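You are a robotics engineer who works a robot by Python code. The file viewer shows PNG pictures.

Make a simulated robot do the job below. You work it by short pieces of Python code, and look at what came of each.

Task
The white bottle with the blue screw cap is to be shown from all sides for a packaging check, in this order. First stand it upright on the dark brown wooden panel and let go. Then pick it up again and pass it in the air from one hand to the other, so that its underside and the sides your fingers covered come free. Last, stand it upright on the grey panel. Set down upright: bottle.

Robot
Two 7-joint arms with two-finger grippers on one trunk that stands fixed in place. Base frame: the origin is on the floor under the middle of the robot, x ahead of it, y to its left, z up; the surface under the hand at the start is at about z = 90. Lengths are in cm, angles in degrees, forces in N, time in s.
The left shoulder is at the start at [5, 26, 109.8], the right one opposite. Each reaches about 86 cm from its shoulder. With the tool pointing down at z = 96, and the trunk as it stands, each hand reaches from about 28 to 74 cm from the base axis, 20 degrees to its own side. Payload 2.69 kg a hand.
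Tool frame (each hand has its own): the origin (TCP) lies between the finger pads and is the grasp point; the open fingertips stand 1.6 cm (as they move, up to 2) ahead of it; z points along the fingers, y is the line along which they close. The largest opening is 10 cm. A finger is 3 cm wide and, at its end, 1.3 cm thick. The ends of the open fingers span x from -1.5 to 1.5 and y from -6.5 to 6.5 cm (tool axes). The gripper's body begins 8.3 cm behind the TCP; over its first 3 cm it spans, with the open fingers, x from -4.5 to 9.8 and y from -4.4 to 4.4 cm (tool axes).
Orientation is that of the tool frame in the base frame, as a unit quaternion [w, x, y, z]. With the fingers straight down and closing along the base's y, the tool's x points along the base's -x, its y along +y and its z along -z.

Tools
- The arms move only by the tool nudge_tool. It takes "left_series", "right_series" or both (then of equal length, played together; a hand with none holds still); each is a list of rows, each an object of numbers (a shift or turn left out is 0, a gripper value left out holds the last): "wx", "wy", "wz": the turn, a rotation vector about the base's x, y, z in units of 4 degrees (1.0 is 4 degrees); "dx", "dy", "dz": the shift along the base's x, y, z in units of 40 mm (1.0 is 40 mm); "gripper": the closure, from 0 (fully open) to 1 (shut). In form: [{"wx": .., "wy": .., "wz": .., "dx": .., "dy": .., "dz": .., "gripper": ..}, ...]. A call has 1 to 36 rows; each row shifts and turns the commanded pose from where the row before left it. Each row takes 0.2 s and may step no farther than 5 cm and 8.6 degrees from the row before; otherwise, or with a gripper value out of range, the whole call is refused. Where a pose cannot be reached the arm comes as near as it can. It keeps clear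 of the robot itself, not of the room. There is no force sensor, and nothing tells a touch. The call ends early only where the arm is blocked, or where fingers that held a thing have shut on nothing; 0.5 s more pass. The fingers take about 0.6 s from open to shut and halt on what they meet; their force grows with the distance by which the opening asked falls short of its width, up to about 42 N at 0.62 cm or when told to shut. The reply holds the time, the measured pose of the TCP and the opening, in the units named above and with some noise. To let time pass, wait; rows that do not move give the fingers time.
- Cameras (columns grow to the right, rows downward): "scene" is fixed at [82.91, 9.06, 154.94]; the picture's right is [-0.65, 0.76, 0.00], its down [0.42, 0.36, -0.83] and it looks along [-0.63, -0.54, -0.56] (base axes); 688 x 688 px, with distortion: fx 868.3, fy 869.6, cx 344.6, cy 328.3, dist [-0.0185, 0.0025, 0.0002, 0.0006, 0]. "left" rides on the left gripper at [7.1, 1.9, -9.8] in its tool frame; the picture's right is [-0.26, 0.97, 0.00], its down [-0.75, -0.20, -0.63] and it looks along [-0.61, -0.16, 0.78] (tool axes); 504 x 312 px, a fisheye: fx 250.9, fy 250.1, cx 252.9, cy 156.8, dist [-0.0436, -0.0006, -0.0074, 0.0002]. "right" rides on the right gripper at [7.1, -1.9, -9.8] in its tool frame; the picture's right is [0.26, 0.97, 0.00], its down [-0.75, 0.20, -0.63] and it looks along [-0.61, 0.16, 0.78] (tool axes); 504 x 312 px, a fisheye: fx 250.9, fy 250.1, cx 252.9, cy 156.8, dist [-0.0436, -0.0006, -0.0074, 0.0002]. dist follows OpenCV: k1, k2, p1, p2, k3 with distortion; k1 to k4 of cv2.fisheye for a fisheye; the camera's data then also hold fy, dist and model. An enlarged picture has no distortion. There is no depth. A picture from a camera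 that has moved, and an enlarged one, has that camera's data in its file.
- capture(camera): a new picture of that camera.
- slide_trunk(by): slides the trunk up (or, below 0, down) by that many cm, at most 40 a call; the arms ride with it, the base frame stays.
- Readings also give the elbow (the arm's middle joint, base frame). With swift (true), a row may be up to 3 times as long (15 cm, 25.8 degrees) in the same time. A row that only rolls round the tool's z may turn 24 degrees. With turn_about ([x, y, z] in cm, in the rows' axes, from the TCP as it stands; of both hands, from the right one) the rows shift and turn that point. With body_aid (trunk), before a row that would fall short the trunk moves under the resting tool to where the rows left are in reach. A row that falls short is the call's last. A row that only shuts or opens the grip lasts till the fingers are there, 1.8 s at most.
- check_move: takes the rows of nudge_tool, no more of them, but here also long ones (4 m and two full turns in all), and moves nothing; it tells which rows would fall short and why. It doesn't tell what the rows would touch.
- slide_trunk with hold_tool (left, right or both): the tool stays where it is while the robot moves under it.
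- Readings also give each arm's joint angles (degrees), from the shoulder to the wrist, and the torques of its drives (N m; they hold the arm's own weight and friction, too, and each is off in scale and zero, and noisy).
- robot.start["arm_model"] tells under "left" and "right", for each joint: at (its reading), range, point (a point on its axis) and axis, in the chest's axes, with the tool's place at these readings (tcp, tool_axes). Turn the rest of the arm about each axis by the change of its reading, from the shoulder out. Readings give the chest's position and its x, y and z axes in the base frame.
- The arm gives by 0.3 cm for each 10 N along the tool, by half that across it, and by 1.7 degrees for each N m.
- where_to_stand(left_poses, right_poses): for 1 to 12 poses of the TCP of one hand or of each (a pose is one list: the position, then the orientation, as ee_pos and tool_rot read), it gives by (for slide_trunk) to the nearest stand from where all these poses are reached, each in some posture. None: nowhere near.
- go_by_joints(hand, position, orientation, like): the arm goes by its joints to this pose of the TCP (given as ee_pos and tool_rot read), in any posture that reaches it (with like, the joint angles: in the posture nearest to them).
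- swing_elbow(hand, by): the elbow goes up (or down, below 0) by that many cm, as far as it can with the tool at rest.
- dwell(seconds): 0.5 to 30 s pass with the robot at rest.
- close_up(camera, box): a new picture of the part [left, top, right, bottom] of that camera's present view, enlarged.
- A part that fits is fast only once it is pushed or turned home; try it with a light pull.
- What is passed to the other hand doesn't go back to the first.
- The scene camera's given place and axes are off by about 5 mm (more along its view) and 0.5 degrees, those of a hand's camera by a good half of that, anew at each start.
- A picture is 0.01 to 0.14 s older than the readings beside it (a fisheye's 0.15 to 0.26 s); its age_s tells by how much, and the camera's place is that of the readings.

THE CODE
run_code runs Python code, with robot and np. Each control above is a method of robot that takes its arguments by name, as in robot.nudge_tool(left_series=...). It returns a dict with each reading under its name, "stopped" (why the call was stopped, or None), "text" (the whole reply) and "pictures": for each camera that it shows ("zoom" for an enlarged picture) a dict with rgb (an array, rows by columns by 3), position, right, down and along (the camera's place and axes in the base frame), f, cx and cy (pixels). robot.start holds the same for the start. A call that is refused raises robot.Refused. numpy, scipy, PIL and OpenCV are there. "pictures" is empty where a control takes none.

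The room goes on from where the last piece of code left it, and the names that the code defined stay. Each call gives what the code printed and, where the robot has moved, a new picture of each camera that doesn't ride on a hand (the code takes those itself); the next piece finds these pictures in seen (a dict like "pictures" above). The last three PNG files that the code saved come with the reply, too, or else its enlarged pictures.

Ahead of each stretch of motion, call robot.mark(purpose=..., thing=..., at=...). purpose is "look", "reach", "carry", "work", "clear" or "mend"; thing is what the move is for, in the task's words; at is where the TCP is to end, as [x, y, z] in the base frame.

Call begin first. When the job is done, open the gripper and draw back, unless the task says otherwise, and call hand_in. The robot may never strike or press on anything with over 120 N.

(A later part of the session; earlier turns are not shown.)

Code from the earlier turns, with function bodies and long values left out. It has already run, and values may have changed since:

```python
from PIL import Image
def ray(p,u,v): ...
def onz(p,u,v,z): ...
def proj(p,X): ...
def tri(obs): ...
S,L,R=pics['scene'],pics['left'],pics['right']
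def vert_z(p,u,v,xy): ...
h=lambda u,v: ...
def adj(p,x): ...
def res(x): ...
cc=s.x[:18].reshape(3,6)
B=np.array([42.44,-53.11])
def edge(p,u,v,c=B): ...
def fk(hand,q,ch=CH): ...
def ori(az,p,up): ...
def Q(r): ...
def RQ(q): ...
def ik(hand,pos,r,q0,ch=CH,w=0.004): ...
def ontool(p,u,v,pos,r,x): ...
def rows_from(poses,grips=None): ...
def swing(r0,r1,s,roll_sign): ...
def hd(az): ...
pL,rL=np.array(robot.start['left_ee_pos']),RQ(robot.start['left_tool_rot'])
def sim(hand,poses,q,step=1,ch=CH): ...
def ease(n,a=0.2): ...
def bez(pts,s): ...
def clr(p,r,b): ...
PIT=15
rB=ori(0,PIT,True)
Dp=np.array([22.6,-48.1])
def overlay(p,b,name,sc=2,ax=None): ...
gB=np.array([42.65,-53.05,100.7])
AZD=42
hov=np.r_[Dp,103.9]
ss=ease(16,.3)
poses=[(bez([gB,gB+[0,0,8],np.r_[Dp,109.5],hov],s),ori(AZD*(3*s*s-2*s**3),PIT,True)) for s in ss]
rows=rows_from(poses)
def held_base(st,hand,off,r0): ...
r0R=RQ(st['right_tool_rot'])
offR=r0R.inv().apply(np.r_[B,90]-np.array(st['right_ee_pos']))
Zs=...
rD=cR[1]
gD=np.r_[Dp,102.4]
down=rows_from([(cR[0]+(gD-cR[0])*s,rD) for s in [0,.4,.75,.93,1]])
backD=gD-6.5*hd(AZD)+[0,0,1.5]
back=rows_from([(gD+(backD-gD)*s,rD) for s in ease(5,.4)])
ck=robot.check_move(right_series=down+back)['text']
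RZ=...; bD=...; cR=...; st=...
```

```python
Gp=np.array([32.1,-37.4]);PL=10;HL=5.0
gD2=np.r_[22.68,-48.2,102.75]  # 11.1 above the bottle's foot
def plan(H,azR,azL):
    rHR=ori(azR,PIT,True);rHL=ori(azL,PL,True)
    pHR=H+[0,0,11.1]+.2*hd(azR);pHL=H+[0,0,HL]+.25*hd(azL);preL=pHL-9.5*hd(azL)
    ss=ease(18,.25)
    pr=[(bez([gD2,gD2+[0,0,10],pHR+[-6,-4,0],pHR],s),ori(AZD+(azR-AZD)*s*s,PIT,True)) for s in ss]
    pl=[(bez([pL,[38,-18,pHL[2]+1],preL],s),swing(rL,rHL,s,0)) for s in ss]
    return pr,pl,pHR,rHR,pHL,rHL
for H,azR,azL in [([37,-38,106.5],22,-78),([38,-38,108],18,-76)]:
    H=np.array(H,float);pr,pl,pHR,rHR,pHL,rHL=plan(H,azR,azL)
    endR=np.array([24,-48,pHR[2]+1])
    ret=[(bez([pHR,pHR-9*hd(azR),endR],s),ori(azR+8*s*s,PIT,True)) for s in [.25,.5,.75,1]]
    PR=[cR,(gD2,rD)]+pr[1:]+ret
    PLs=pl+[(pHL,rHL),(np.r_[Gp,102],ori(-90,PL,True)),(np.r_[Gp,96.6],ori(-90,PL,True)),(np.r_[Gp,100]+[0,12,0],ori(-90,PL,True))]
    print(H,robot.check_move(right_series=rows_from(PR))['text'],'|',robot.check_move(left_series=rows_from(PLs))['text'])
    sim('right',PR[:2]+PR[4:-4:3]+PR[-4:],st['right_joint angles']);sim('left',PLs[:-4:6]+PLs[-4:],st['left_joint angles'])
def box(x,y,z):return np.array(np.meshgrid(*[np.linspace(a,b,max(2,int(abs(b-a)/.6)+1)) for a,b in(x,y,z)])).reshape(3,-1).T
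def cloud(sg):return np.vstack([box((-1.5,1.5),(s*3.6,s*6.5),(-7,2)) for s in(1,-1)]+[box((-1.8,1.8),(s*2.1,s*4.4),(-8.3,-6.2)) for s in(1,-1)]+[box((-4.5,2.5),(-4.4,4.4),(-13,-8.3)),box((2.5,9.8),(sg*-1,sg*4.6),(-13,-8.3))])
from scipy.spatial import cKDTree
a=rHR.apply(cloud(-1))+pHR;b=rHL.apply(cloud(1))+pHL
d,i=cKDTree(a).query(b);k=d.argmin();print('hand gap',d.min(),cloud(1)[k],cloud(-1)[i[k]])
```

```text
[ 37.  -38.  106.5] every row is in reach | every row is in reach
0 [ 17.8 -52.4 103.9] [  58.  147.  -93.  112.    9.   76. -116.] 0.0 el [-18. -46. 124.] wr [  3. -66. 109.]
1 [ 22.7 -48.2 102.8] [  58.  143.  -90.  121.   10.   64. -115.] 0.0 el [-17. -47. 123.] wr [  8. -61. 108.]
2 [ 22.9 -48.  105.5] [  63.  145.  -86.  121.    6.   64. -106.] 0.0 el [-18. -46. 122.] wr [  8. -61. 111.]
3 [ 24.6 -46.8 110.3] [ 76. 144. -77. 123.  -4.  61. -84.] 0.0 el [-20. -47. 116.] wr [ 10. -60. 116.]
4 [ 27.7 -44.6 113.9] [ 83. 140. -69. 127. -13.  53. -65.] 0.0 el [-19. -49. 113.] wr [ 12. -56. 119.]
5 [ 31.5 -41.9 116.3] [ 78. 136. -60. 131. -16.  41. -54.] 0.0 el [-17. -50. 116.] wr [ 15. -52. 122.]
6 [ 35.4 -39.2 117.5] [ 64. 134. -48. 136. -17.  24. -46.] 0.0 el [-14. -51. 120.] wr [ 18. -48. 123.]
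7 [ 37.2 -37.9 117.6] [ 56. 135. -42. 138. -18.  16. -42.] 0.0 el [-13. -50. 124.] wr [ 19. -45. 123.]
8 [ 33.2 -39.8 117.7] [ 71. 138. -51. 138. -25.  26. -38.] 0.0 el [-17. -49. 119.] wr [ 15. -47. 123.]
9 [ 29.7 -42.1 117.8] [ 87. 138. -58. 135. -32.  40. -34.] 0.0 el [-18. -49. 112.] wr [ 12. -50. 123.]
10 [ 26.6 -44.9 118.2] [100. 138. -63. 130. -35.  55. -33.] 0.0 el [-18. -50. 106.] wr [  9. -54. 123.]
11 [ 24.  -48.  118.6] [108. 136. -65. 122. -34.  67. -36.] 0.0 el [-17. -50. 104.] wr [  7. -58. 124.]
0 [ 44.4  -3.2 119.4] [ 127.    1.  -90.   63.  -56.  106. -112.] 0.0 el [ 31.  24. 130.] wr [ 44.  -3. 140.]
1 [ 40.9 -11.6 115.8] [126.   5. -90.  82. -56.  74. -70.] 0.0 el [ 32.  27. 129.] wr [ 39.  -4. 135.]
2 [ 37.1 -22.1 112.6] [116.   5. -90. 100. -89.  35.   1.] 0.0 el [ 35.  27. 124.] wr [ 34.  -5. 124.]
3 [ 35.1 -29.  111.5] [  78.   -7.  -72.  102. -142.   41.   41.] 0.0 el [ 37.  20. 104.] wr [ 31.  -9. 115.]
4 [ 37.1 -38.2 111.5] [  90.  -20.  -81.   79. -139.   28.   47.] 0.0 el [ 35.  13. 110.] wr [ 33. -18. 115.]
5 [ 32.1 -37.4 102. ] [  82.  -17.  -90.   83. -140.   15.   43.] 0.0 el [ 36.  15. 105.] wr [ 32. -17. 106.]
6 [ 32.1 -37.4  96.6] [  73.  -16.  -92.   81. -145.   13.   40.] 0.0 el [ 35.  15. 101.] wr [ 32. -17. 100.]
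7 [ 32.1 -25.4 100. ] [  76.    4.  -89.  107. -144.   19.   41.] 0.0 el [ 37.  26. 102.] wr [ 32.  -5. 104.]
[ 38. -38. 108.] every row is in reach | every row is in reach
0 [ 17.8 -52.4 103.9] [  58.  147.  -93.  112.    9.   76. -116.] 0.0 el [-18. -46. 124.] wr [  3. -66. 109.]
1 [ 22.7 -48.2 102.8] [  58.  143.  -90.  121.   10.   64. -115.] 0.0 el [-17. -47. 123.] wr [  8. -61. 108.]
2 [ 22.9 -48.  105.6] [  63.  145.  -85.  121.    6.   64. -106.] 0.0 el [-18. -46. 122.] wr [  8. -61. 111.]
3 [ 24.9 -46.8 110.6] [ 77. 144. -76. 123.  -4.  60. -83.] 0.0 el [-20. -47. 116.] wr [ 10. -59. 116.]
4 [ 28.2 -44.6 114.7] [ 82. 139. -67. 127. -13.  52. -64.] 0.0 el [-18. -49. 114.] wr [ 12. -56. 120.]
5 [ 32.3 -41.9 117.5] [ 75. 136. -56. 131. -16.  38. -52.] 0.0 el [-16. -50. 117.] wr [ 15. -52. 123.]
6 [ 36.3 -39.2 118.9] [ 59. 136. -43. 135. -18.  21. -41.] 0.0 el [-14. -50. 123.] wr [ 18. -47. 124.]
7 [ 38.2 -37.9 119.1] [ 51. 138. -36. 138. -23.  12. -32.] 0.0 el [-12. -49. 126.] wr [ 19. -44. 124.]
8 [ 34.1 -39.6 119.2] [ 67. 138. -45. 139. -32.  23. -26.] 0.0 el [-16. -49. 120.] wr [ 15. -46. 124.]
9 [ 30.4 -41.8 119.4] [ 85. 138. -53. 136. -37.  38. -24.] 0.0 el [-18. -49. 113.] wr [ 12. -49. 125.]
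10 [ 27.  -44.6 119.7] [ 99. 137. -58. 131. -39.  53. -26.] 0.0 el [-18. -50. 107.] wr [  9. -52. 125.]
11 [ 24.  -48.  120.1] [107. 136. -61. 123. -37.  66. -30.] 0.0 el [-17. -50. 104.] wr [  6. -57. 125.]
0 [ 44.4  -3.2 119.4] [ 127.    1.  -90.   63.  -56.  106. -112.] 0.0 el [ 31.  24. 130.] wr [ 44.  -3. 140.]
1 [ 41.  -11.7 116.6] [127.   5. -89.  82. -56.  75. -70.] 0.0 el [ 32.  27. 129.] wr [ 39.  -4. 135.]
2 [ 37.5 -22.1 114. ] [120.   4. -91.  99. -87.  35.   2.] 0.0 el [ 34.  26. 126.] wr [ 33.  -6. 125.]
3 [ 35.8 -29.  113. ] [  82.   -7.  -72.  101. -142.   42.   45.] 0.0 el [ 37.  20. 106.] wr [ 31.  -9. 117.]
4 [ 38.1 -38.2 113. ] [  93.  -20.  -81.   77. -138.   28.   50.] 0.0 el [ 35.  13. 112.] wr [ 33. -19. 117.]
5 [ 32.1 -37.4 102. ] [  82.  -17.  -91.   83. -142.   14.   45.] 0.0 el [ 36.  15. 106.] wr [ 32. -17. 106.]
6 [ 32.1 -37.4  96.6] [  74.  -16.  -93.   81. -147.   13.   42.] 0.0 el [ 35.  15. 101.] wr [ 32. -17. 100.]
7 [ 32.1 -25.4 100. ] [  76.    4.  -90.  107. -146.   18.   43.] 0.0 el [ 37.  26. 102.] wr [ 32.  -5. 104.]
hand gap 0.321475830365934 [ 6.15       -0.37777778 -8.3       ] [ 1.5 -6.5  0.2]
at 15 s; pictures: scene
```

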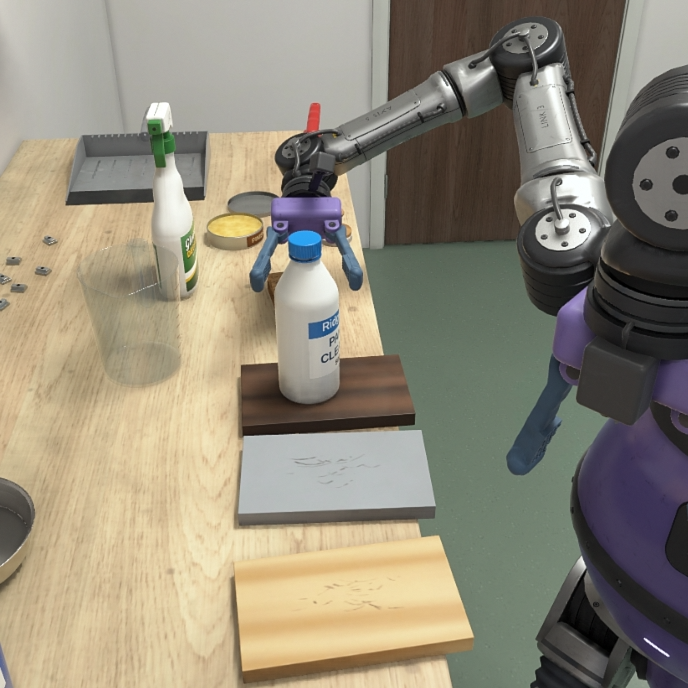

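```python
PL=8;HL=5.4;H=np.array([37,-38,106.5]);azR,azL=22,-80
pr,pl,pHR,rHR,pHL,rHL=plan(H,azR,azL)
endR=np.array([24,-47,pHR[2]+1])
ret=[(bez([pHR,pHR-9*hd(azR),endR],s),ori(azR+6*s*s,PIT,True)) for s in [.25,.5,.75,1]]
PR=[cR,(gD2,rD)]+pr[1:]+[pr[-1]]*3+ret+[ret[-1]]*3
PLs=[pl[0]]+pl+[((pl[-1][0]+pHL)/2,rHL),(pHL,rHL),(pHL,rHL)]+[(pHL,rHL)]*4+[(np.r_[Gp,102],ori(-88,PL,True)),(np.r_[Gp,97],ori(-88,PL,True)),(np.r_[Gp,100]+[0,12,0],ori(-88,PL,True))]
print(len(PR),len(PLs),robot.check_move(right_series=rows_from(PR),left_series=rows_from(PLs))['text'])
a=rHR.apply(cloud(-1))+pHR;b=rHL.apply(cloud(1))+pHL
d,i=cKDTree(a).query(b);k=d.argmin();print('hand gap',d.min(),cloud(1)[k],cloud(-1)[i[k]]);m=cloud(1)[:,0]<2.6;print('without camera box',d[m].min())
print(max(np.linalg.norm([r['wx'],r['wy'],r['wz']])*4 for r in rows_from(pl)))
print([float(clr(l[0],l[1],r[0]-[0,0,11.1])[0]) for l,r in zip(pl,pr)])
```

```text
30 30 every row is in reach
hand gap 0.3360516623451307 [ 5.54166667 -1.         -8.3       ] [ 1.5 -6.5  2. ]
without camera box 0.9069540504659958
8.75282268865881
[41.8, 41.3, 40.0, 37.9, 35.5, 33.0, 30.5, 28.1, 25.8, 23.4, 20.9, 17.5, 14.2, 11.2, 8.6, 6.7, 5.6, 5.2, 4.8]
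at 15 s; pictures: scene
```

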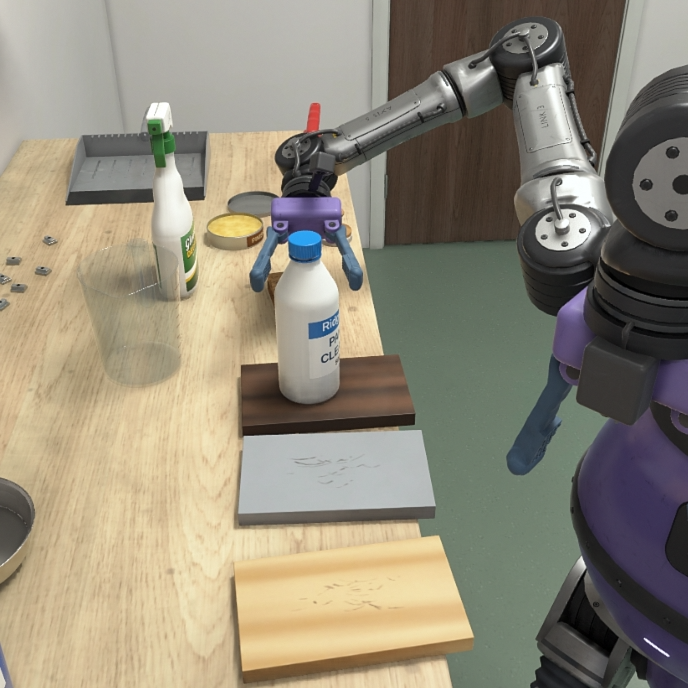

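```python
robot.dwell(seconds=1.5)
robot.mark(purpose='reach',thing='white bottle on the dark brown wooden panel',at=[float(v) for v in gD2])
rows=rows_from([(cR[0]+(gD2-cR[0])*s,rD) for s in ease(6,.4)])+[dict(gripper=0.2),dict(gripper=0.4)]
st=robot.nudge_tool(right_series=rows);print(st['text']);cR=(gD2,rD)
bD=np.r_[bD[:2],91.65]
r0R=RQ(st['right_tool_rot']);offR=r0R.inv().apply(bD-np.array(st['right_ee_pos']))
RZ=robot.close_up(camera='right',box=[100,0,412,312])['pictures']['zoom'];overlay(RZ,bD,'r1.png')
```

```text
t: 19.1
left_ee_pos: [44.42, -3.17, 119.43]
left_tool_rot: [0.001, -0.001, 1.0, -0.001]
left_width: 10.01
left_joint angles: [117.7, -0.9, -73.7, 63.0, -70.3, 115.2, -107.6]
left_joint torques: [14.26, 2.98, 5.95, -2.12, -0.3, -0.01, -0.03]
left_elbow: [34.12, 23.5, 125.82]
right_ee_pos: [22.66, -48.16, 102.79]
right_tool_rot: [-0.217, 0.739, 0.286, 0.57]
right_width: 7.36
right_joint angles: [63.7, 143.3, -90.5, 120.8, 5.6, 63.3, -110.7]
right_joint torques: [-4.78, 4.94, 5.96, -1.31, 0.43, 0.05, 0.14]
right_elbow: [-17.82, -47.2, 121.11]
right joints allow a turn about the tool's z of: [330.0, -110.0]
trunk travel left (down, up): [-15.6, 16.7]
chest position: [0.05, -0.02, 109.87]
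chest axes: [[1.0, 0.0, 0.0002], [0.0, 1.0, -0.0003], [-0.0002, 0.0003, 1.0]]
at 19 s; pictures: scene, r1.png
```

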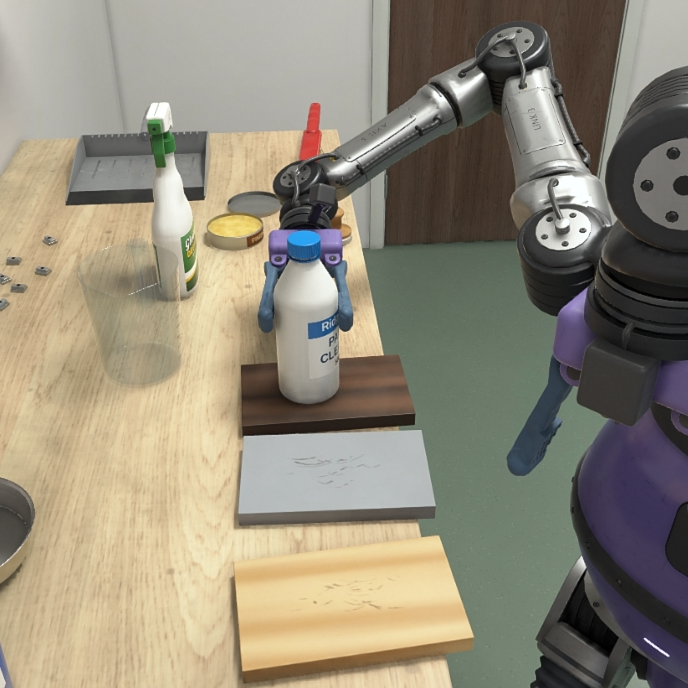

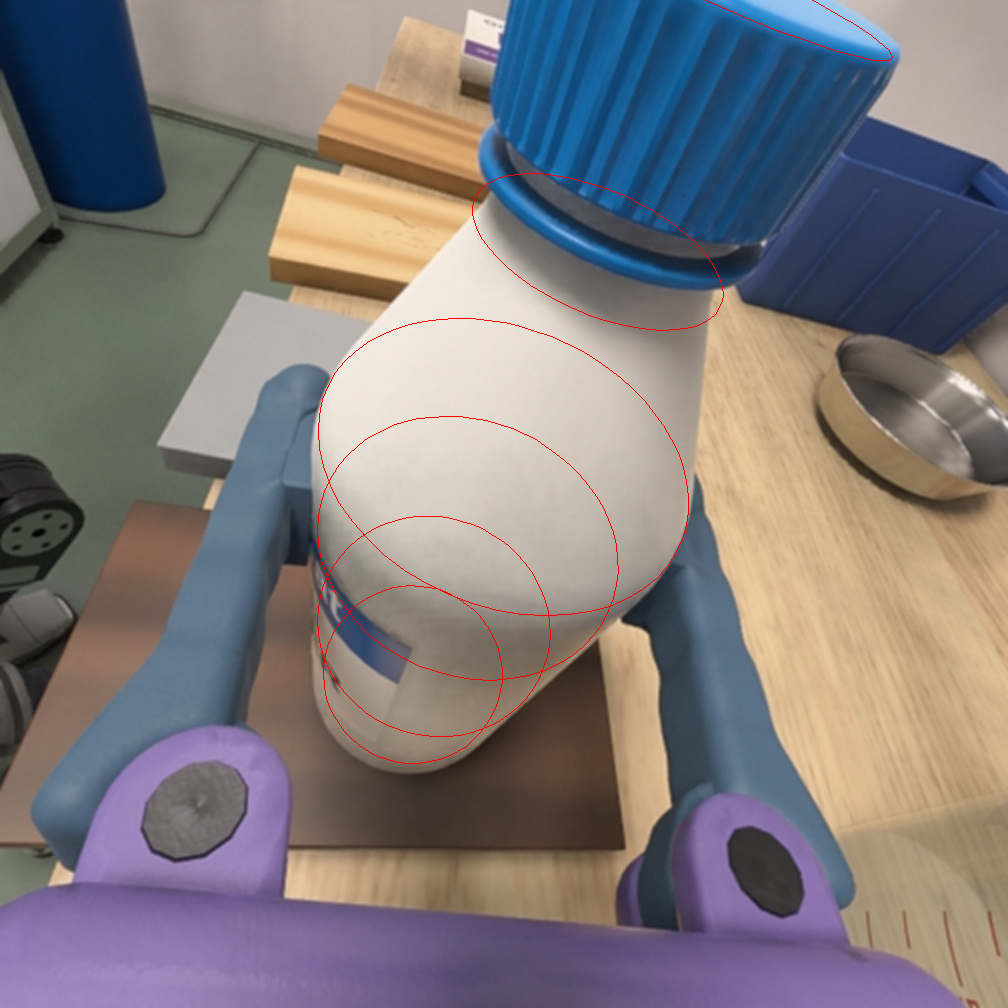

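```python
PL=9;HL=5.0;H=np.array([38,-38,107.5]);azR,azL=19,-77
rHR=ori(azR,PIT,True);rHL=ori(azL,PL,True)
pHR=H+[0,0,11.2]+.2*hd(azR);pHL=H+[0,0,HL]+.25*hd(azL);preL=pHL-9.5*hd(azL)
ss=ease(20,.25);sr=np.r_[ease(17,.3),1,1,1]
pr=[(bez([gD2,gD2+[0,0,10],pHR+[-6,-4,0],pHR],s),ori(AZD+(azR-AZD)*s*s,PIT,True)) for s in sr]
pl=[(bez([pL,[38,-18,pHL[2]+1],preL],s),swing(rL,rHL,s,0)) for s in ss]
ck=robot.check_move(right_series=rows_from(pr+[pr[-1]]),left_series=rows_from(pl+[(pHL,rHL)]))['text'];print(ck)
if ck.startswith('every'):
    robot.mark(purpose='carry',thing='white bottle up into the air to meet the other hand',at=[float(v) for v in pHR])
    st=robot.nudge_tool(right_series=rows_from(pr),left_series=rows_from(pl));print(st['text']);cR=pr[-1];cL=pl[-1]
    b,ax=held_base(st,'right',offR,r0R);print(b,ax.apply([0,0,1]))
    RZ=robot.close_up(camera='right',box=[100,0,412,312])['pictures']['zoom'];overlay(RZ,b,'r1.png',2,ax)
    LZ=robot.close_up(camera='left',box=[100,0,412,312])['pictures']['zoom'];overlay(LZ,b,'l1.png',2,ax)
```

```text
every row is in reach
t: 23.6
left_ee_pos: [35.84, -28.9, 112.42]
left_tool_rot: [0.407, 0.594, -0.473, 0.508]
left_width: 10.01
left_joint angles: [82.5, -5.8, -74.1, 101.1, -142.9, 38.4, 46.4]
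left_joint torques: [12.35, -1.57, 8.98, 0.15, -0.84, -0.73, 0.02]
left_elbow: [37.4, 20.81, 105.85]
right_ee_pos: [38.23, -37.97, 118.58]
right_tool_rot: [-0.101, 0.782, 0.132, 0.6]
right_width: 7.36
right_joint angles: [48.1, 140.0, -36.5, 137.3, 0.3, 11.5, -55.0]
right_joint torques: [1.03, 5.59, 6.58, -6.33, 0.33, -0.99, 0.08]
right_elbow: [-12.09, -48.25, 127.5]
left joints allow a turn about the tool's z of: [270.0, -90.0]
right joints allow a turn about the tool's z of: [260.0, -180.0]
trunk travel left (down, up): [-15.6, 16.7]
chest position: [0.09, -0.05, 109.83]
chest axes: [[1.0, 0.0, -0.0003], [0.0, 1.0, 0.0002], [0.0003, -0.0002, 1.0]]
[ 37.99762123 -38.08550693 107.44045506] [ 0.00454408 -0.00358632  0.99998324]
at 24 s; pictures: scene, r1.png, l1.png
```

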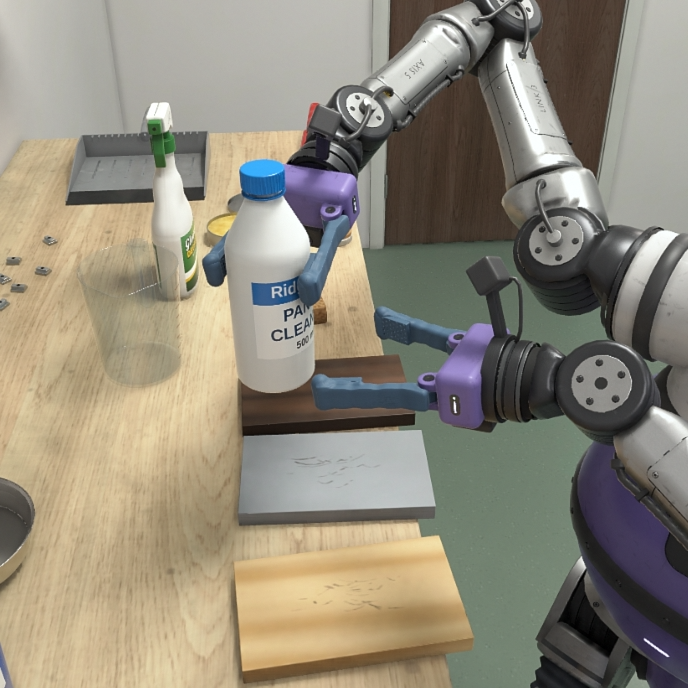

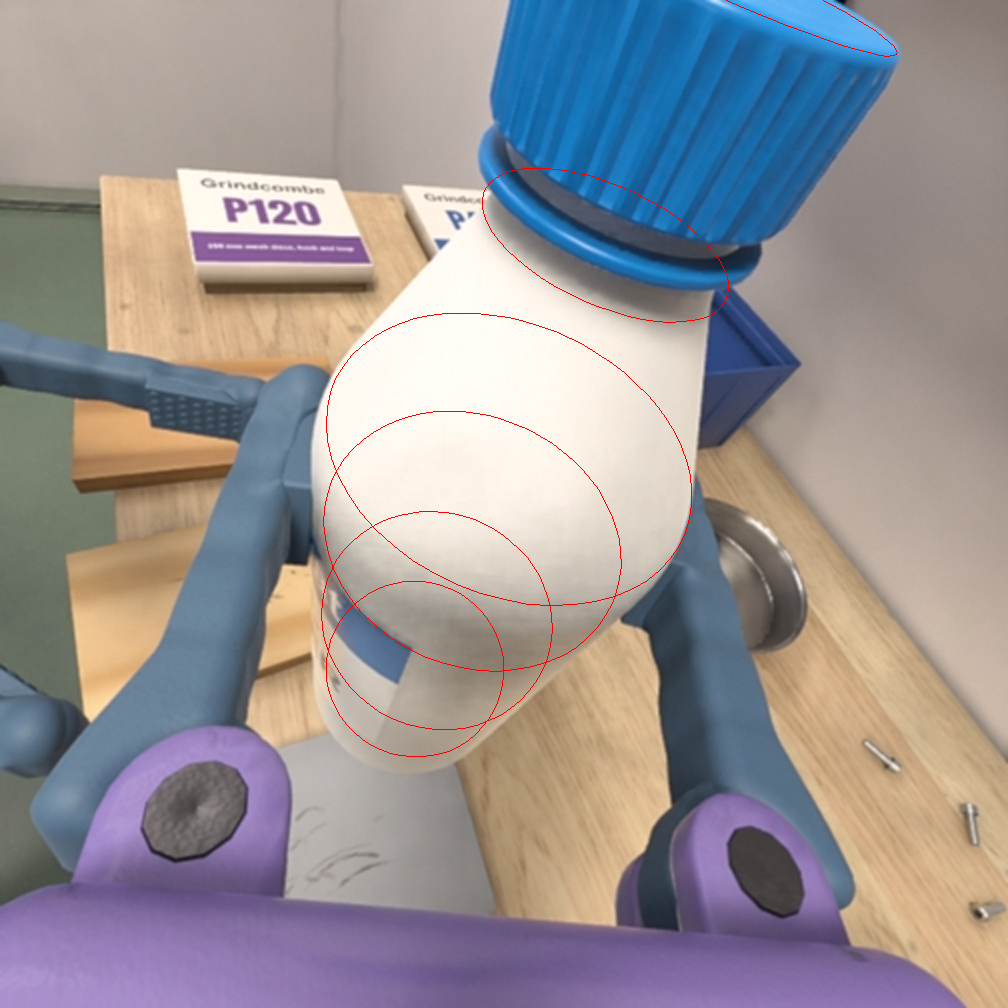

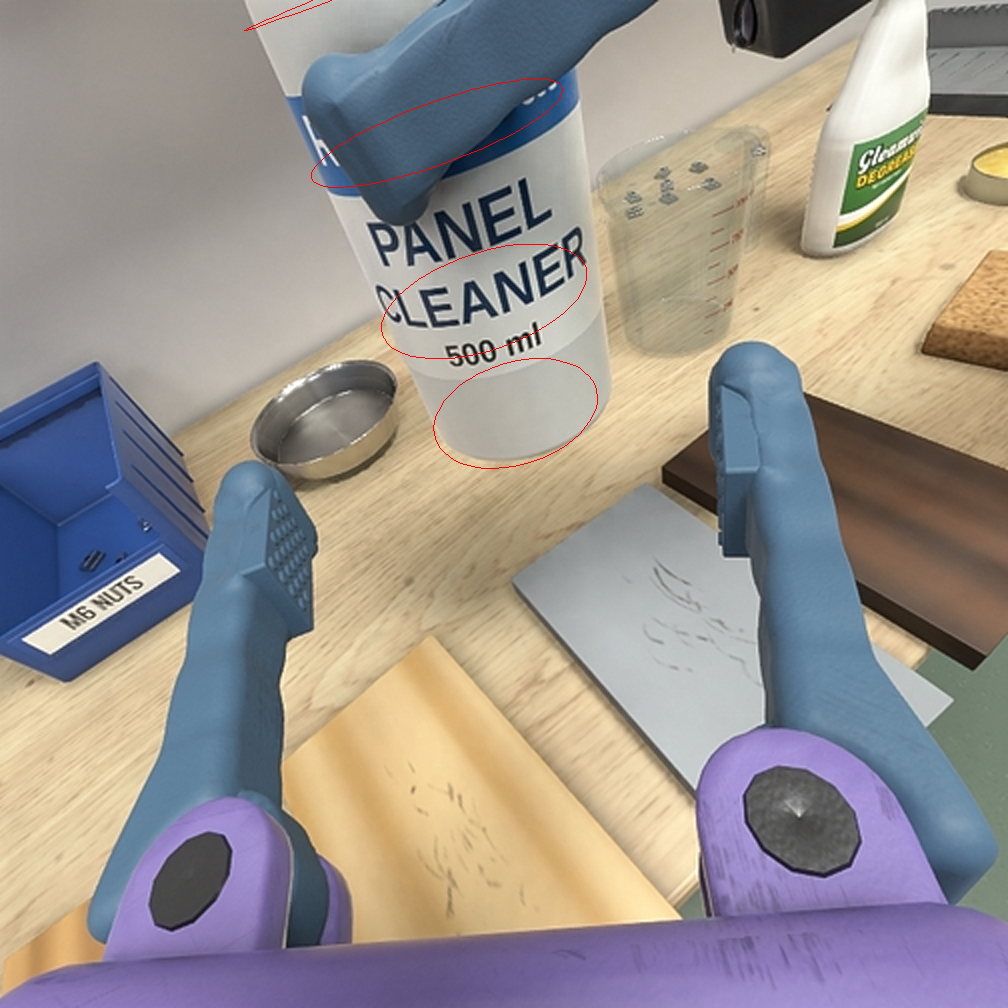

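```python
pHL=np.array([37.88,-38.25,112.55])
robot.mark(purpose='reach',thing='white bottle held in the right hand',at=[float(v) for v in pHL])
rows=rows_from([(cL[0]+(pHL-cL[0])*s,rHL) for s in ease(7,.4)])+[dict(gripper=0.2),dict(gripper=0.4)]
st=robot.nudge_tool(left_series=rows);print(st['text']);cL=(pHL,rHL)
b,ax=held_base(st,'right',offR,r0R);print(b,ax.apply([0,0,1]))
LZ=robot.close_up(camera='left',box=[100,0,412,312])['pictures']['zoom'];overlay(LZ,b,'l1.png',2,ax)
Zs=adj(robot.close_up(camera='scene',box=[160,110,480,430])['pictures']['zoom'],cc[0]);overlay(Zs,b,'s1.png',1,ax)
```

```text
t: 26.2
left_ee_pos: [37.72, -38.23, 112.49]
left_tool_rot: [0.404, 0.595, -0.473, 0.508]
left_width: 7.26
left_joint angles: [86.4, -20.6, -76.2, 77.8, -138.7, 30.3, 41.1]
left_joint torques: [14.04, 0.07, 8.78, -0.72, -0.86, -0.78, -0.01]
left_elbow: [35.31, 12.74, 108.19]
right_ee_pos: [38.28, -37.94, 118.62]
right_tool_rot: [-0.101, 0.782, 0.132, 0.601]
right_width: 7.36
right_joint angles: [48.1, 139.9, -36.2, 137.2, 0.3, 11.5, -54.9]
right_joint torques: [0.46, 5.7, 5.6, -6.18, 0.16, -0.8, 0.06]
right_elbow: [-11.73, -48.13, 127.27]
left joints allow a turn about the tool's z of: [270.0, -140.0]
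trunk travel left (down, up): [-15.6, 16.7]
chest position: [0.02, 0.03, 109.68]
chest axes: [[1.0, 0.0, -0.0002], [0.0, 1.0, 0.0002], [0.0002, -0.0002, 1.0]]
[ 38.06502511 -38.05252011 107.48007503] [ 0.00297896 -0.00385114  0.99998815]
at 26 s; pictures: scene, l1.png, s1.png
```

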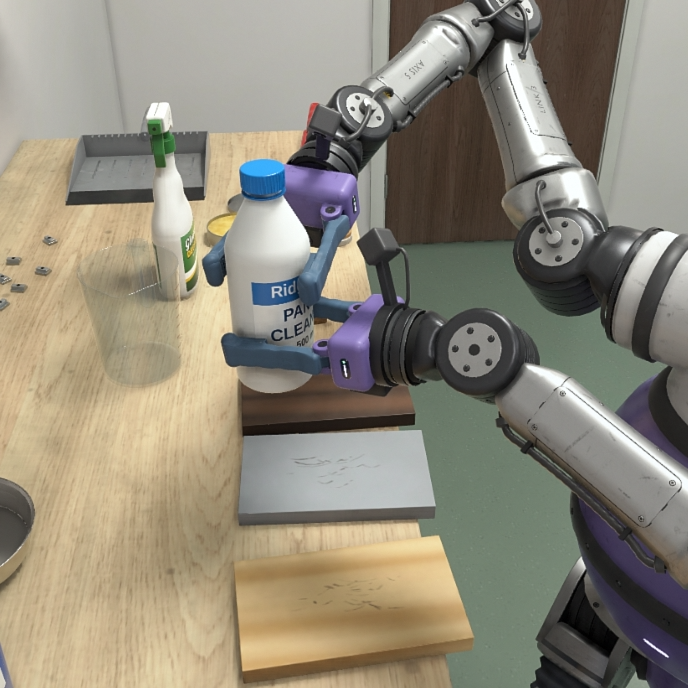

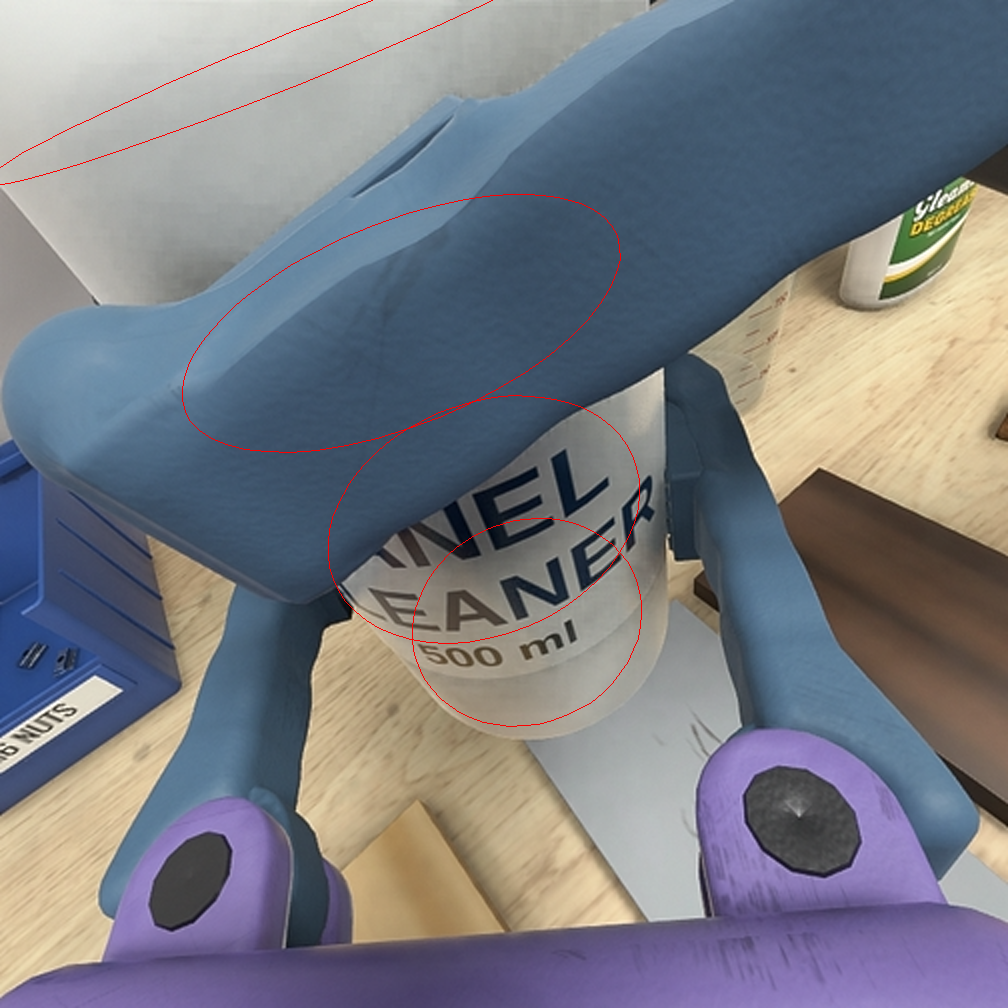

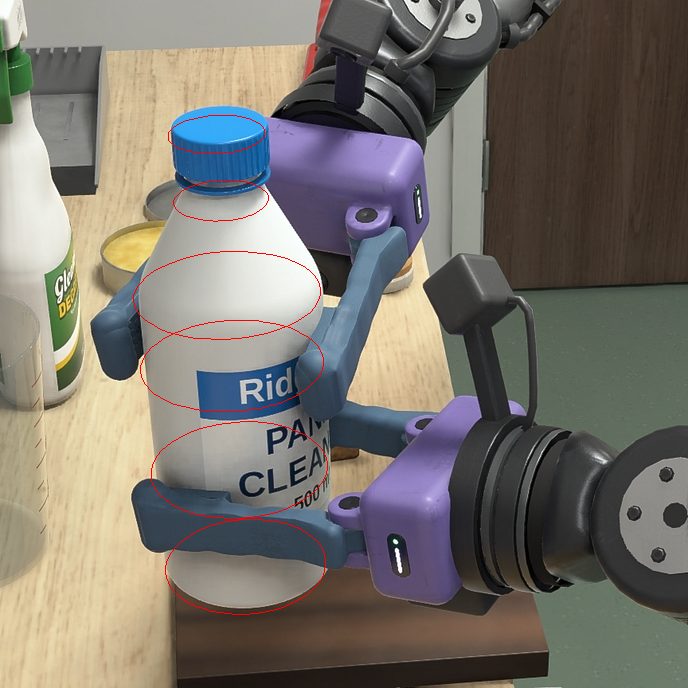

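```python
bH=np.array([37.68,-38.02,107.48]);r0L=RQ(st['left_tool_rot']);offL=r0L.inv().apply(bH-np.array(st['left_ee_pos']));LZ0=LZ
endR=np.array([23,-48,120.5])
ret=[(bez([pHR,pHR-7*hd(azR),pHR-13*hd(azR)+[0,0,1],endR],s),ori(azR+8*s**3,PIT,True)) for s in ease(10,.4)]
print([float(clr(p,r,bH+[.2,0,0])[0]) for p,r in ret])
rows=rows_from(ret);ck=robot.check_move(right_series=rows)['text'];print(ck)
if ck.startswith('every'):
    robot.mark(purpose='clear',thing='white bottle passed to the left hand',at=[float(v) for v in endR])
    st=robot.nudge_tool(right_series=[dict(gripper=0.0)]+rows);print(st['text']);cR=ret[-1]
    b,ax=held_base(st,'left',offL,r0L);print(b,ax.apply([0,0,1]))
    LZ=robot.close_up(camera='left',box=[100,0,412,312])['pictures']['zoom'];overlay(LZ,b,'l1.png',2,ax)
    RZ=robot.close_up(camera='right',box=[120,0,330,210])['pictures']['zoom'];overlay(RZ,b,'r1.png',2,ax)
    Zs=adj(robot.close_up(camera='scene',box=[160,110,480,430])['pictures']['zoom'],cc[0]);overlay(Zs,b,'s1.png',1,ax)
```

```text
[0.6, 0.8, 1.3, 1.6, 2.9, 4.8, 6.7, 8.7, 10.5, 11.7, 12.1]
every row is in reach
t: 29.3
left_ee_pos: [37.9, -38.27, 112.53]
left_tool_rot: [0.406, 0.594, -0.474, 0.508]
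left_width: 7.26
left_joint angles: [86.0, -20.5, -76.3, 77.9, -139.0, 30.2, 41.2]
left_joint torques: [13.57, -1.65, 9.35, 0.88, -0.96, -1.24, 0.0]
left_elbow: [35.29, 12.71, 108.26]
right_ee_pos: [23.01, -48.1, 120.51]
right_tool_rot: [-0.143, 0.771, 0.184, 0.593]
right_width: 9.95
right_joint angles: [99.7, 140.1, -59.0, 122.4, -28.9, 64.0, -37.4]
right_joint torques: [-4.89, -2.29, 6.1, -2.1, 0.67, -0.82, 0.07]
right_elbow: [-19.03, -48.63, 106.86]
right joints allow a turn about the tool's z of: [220.0, -160.0]
trunk travel left (down, up): [-15.6, 16.7]
chest position: [-0.01, 0.04, 109.83]
chest axes: [[1.0, 0.0, -0.0001], [0.0, 1.0, 0.0002], [0.0001, -0.0002, 1.0]]
[ 37.86051239 -38.07071955 107.5195581 ] [0.00007255 0.00217245 0.99999764]
at 29 s; pictures: scene, l1.png, r1.png, s1.png
```

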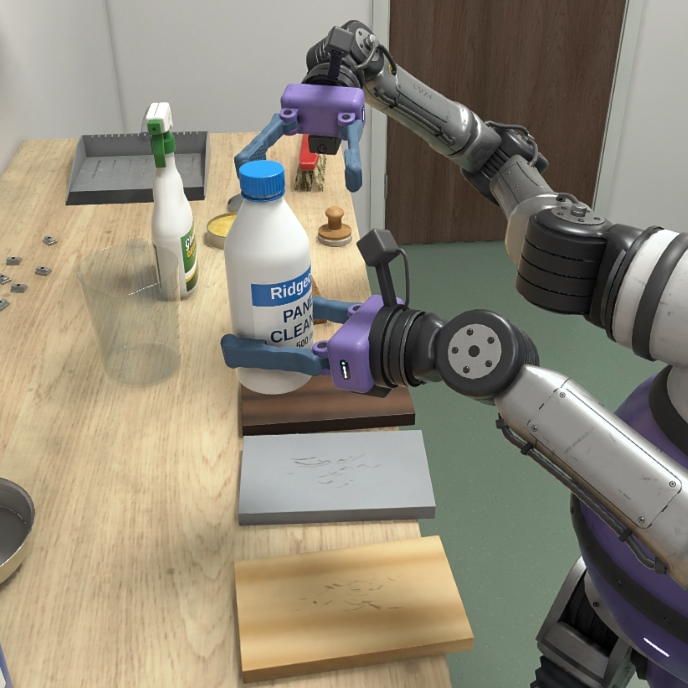

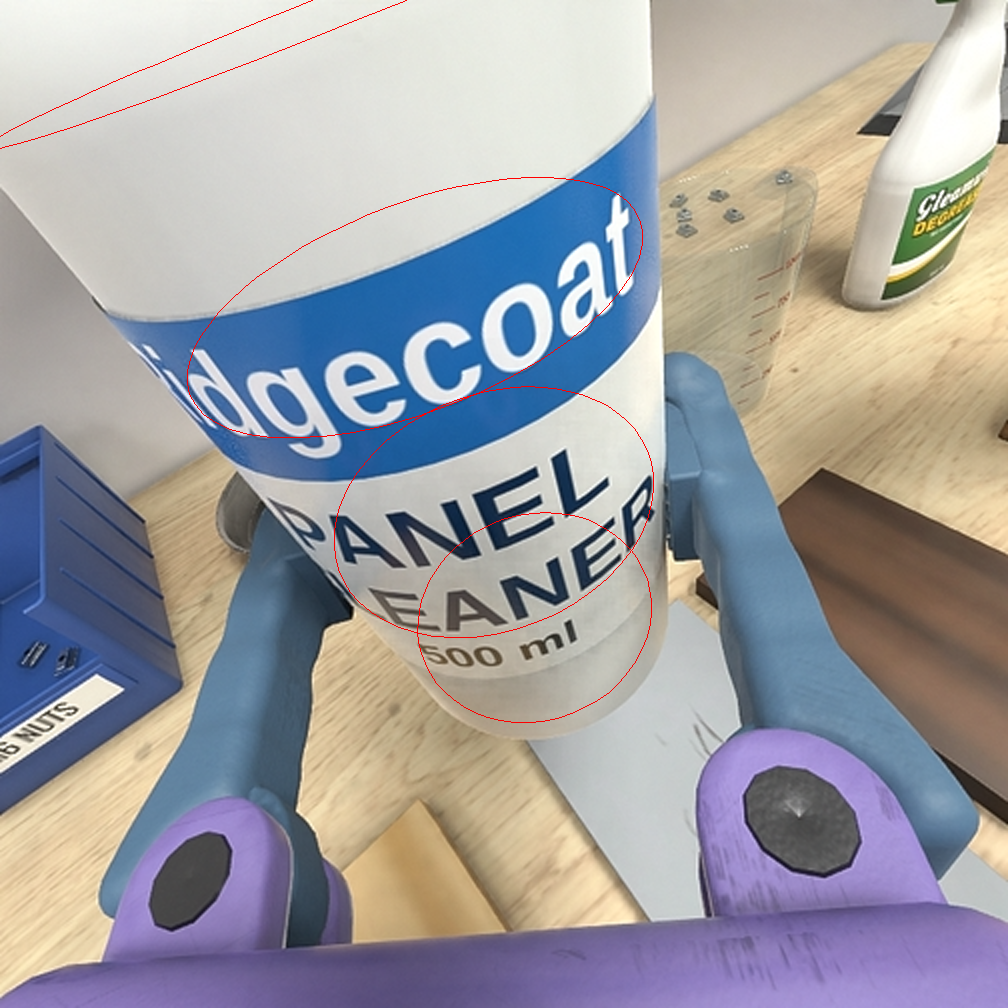

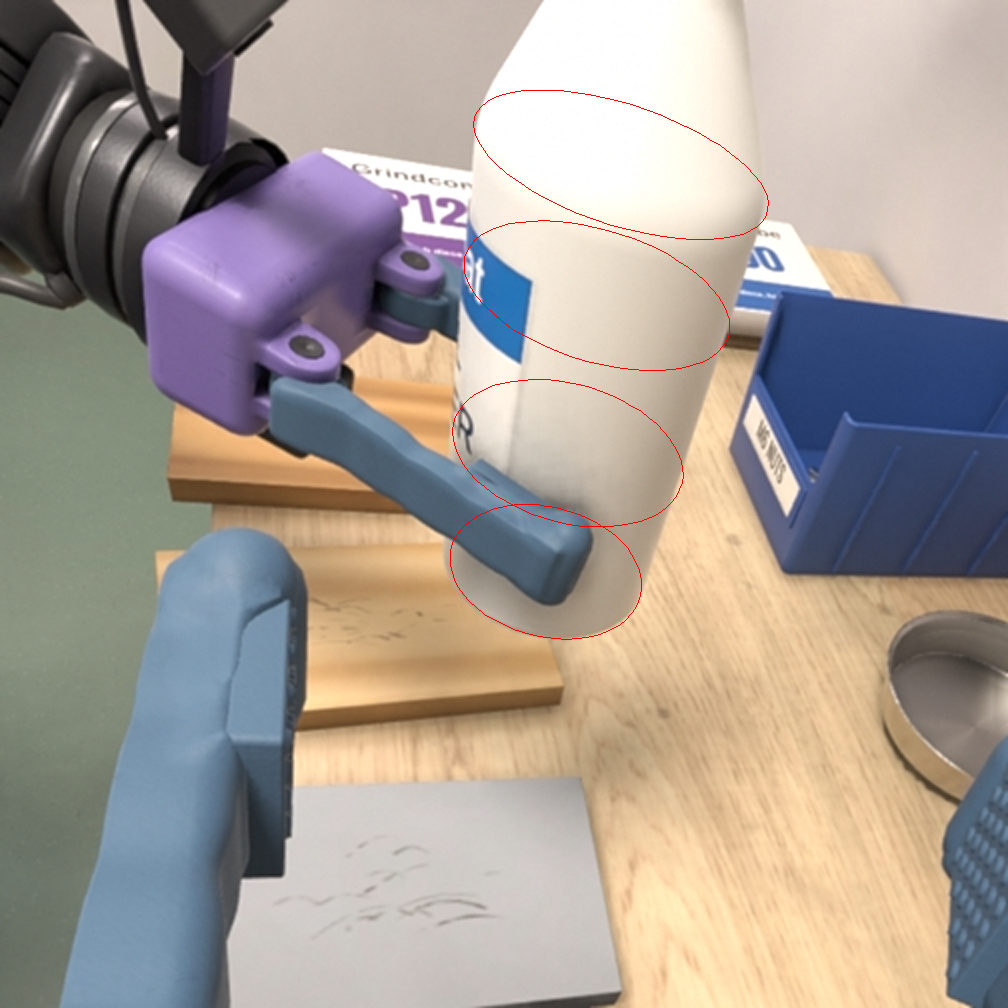

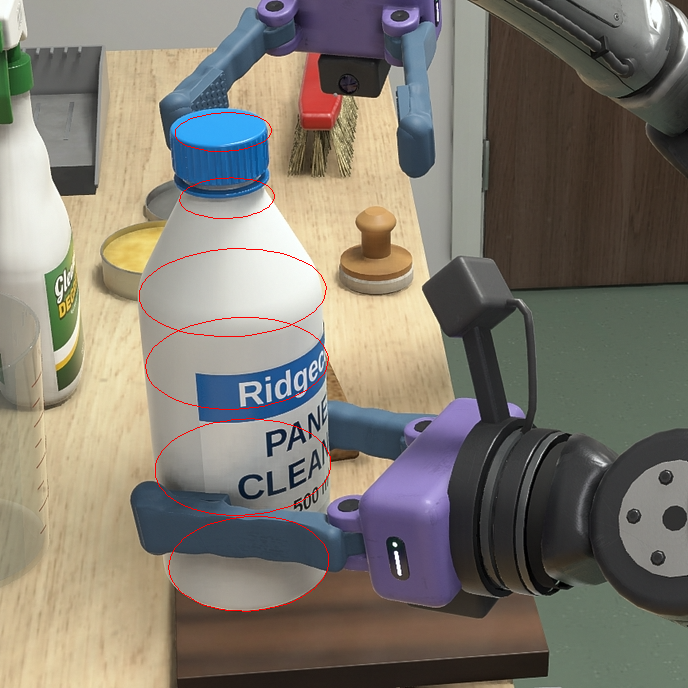

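```python
AZG=-87;gG=np.r_[Gp,96.58]+.2*hd(AZG)
poses=[(bez([pHL,[34,-37.8,110],gG+[0,0,4],gG],s),ori(azL+(AZG-azL)*(1-(1-s)**2),PL,True)) for s in ease(13,.4)]
print([np.round(p,1).tolist() for p,r in poses])
rows=rows_from(poses);ck=robot.check_move(left_series=rows)['text'];print(ck)
if ck.startswith('every'):
    robot.mark(purpose='carry',thing='white bottle to the grey panel',at=[float(v) for v in gG])
    st=robot.nudge_tool(left_series=rows);print(st['text']);cL=poses[-1]
    b,ax=held_base(st,'left',offL,r0L);print(b,ax.apply([0,0,1]))
    LZ=robot.close_up(camera='left',box=[100,0,412,312])['pictures']['zoom'];overlay(LZ,b,'l1.png',2,ax)
    Zs=adj(robot.close_up(camera='scene',box=[220,270,520,570])['pictures']['zoom'],cc[0]);Image.fromarray(Zs['rgb']).save('s1.png')
```

```text
[[37.9, -38.2, 112.6], [37.7, -38.2, 112.4], [37.2, -38.2, 112.0], [36.4, -38.1, 111.1], [35.5, -38.0, 109.8], [34.6, -37.9, 108.1], [33.9, -37.8, 106.1], [33.2, -37.7, 104.1], [32.8, -37.7, 102.0], [32.4, -37.6, 100.1], [32.2, -37.6, 98.5], [32.1, -37.6, 97.4], [32.1, -37.6, 96.8], [32.1, -37.6, 96.6]]
every row is in reach
t: 32.1
left_ee_pos: [32.01, -37.62, 96.65]
left_tool_rot: [0.449, 0.549, -0.522, 0.475]
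left_width: 7.26
left_joint angles: [65.6, -16.8, -87.4, 82.4, -149.9, 17.9, 35.4]
left_joint torques: [12.19, -6.68, 7.4, 2.4, -0.46, -0.87, -0.03]
left_elbow: [33.53, 14.57, 97.15]
right_ee_pos: [23.12, -48.02, 120.42]
right_tool_rot: [-0.144, 0.771, 0.186, 0.593]
right_width: 9.95
right_joint angles: [99.6, 140.0, -58.9, 122.3, -28.8, 64.1, -37.5]
right_joint torques: [-4.94, -1.95, 6.06, -1.89, 0.6, -0.85, 0.06]
right_elbow: [-19.03, -48.63, 106.86]
left joints allow a turn about the tool's z of: [230.0, -50.0]
trunk travel left (down, up): [-15.6, 16.7]
chest position: [-0.02, 0.07, 109.81]
chest axes: [[1.0, 0.0, 0.0], [0.0, 1.0, -0.0002], [0.0, 0.0002, 1.0]]
[ 32.02521188 -37.45670191  91.63812387] [-0.00362437  0.01006911  0.99994274]
at 32 s; pictures: scene, l1.png, s1.png
```

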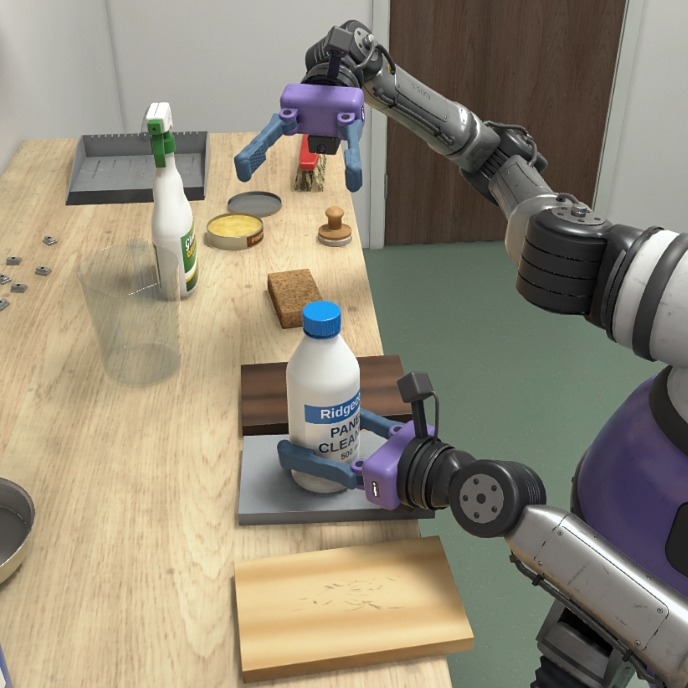

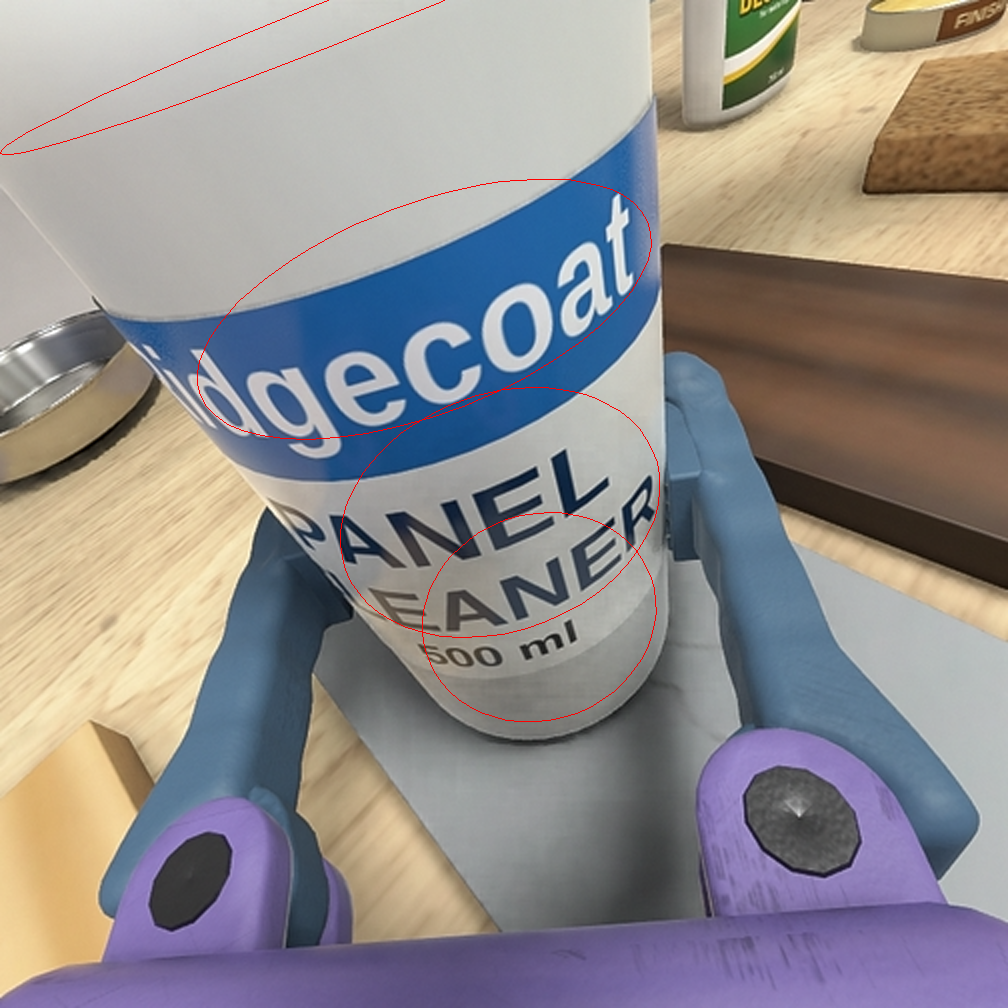

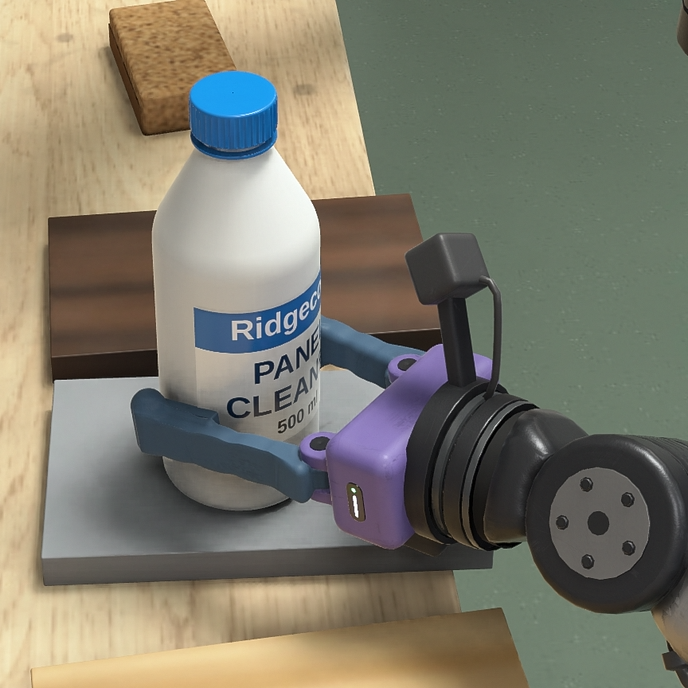

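```python
endL=gG-16*hd(AZG)+[1.5,0,9]
poses=[(bez([gG,gG-6*hd(AZG)+[0,0,1.2],gG-12*hd(AZG)+[0,0,3],endL],s),cL[1]) for s in ease(10,.4)]
rows=rows_from(poses);ck=robot.check_move(left_series=rows)['text'];print(ck)
if ck.startswith('every'):
    robot.mark(purpose='clear',thing='white bottle on the grey panel',at=[float(v) for v in endL])
    st=robot.nudge_tool(left_series=[dict(gripper=0.0)]+rows);print(st['text']);cL=poses[-1]
    Sf=robot.capture(camera='scene')['pictures']['scene']
    Image.fromarray(np.hstack([S['rgb'],Sf['rgb']])).save('cmp.png')
    LZ=robot.close_up(camera='left',box=[100,0,412,312])['pictures']['zoom'];RZ=robot.close_up(camera='right',box=[100,0,412,312])['pictures']['zoom']
    Image.fromarray(np.hstack([LZ['rgb'],RZ['rgb']])).save('lr.png')
```

```text
every row is in reach
t: 35.1
left_ee_pos: [32.71, -21.58, 105.56]
left_tool_rot: [0.448, 0.552, -0.523, 0.471]
left_width: 9.96
left_joint angles: [75.4, 9.4, -79.6, 115.2, -136.8, 27.4, 36.4]
left_joint torques: [12.63, -2.04, 8.02, 0.62, -0.54, -0.84, -0.07]
left_elbow: [36.89, 29.54, 101.81]
right_ee_pos: [23.12, -48.04, 120.41]
right_tool_rot: [-0.143, 0.771, 0.185, 0.593]
right_width: 9.95
right_joint angles: [99.6, 140.0, -58.9, 122.3, -28.7, 64.1, -37.4]
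right_joint torques: [-5.79, -2.18, 6.32, -1.99, 0.61, -0.81, 0.1]
right_elbow: [-19.03, -48.63, 106.86]
left joints allow a turn about the tool's z of: [250.0, -120.0]
trunk travel left (down, up): [-15.6, 16.7]
chest position: [-0.01, -0.06, 109.83]
chest axes: [[1.0, 0.0, 0.0], [0.0, 1.0, 0.0], [0.0, 0.0, 1.0]]
at 35 s; pictures: scene, cmp.png, lr.png
```

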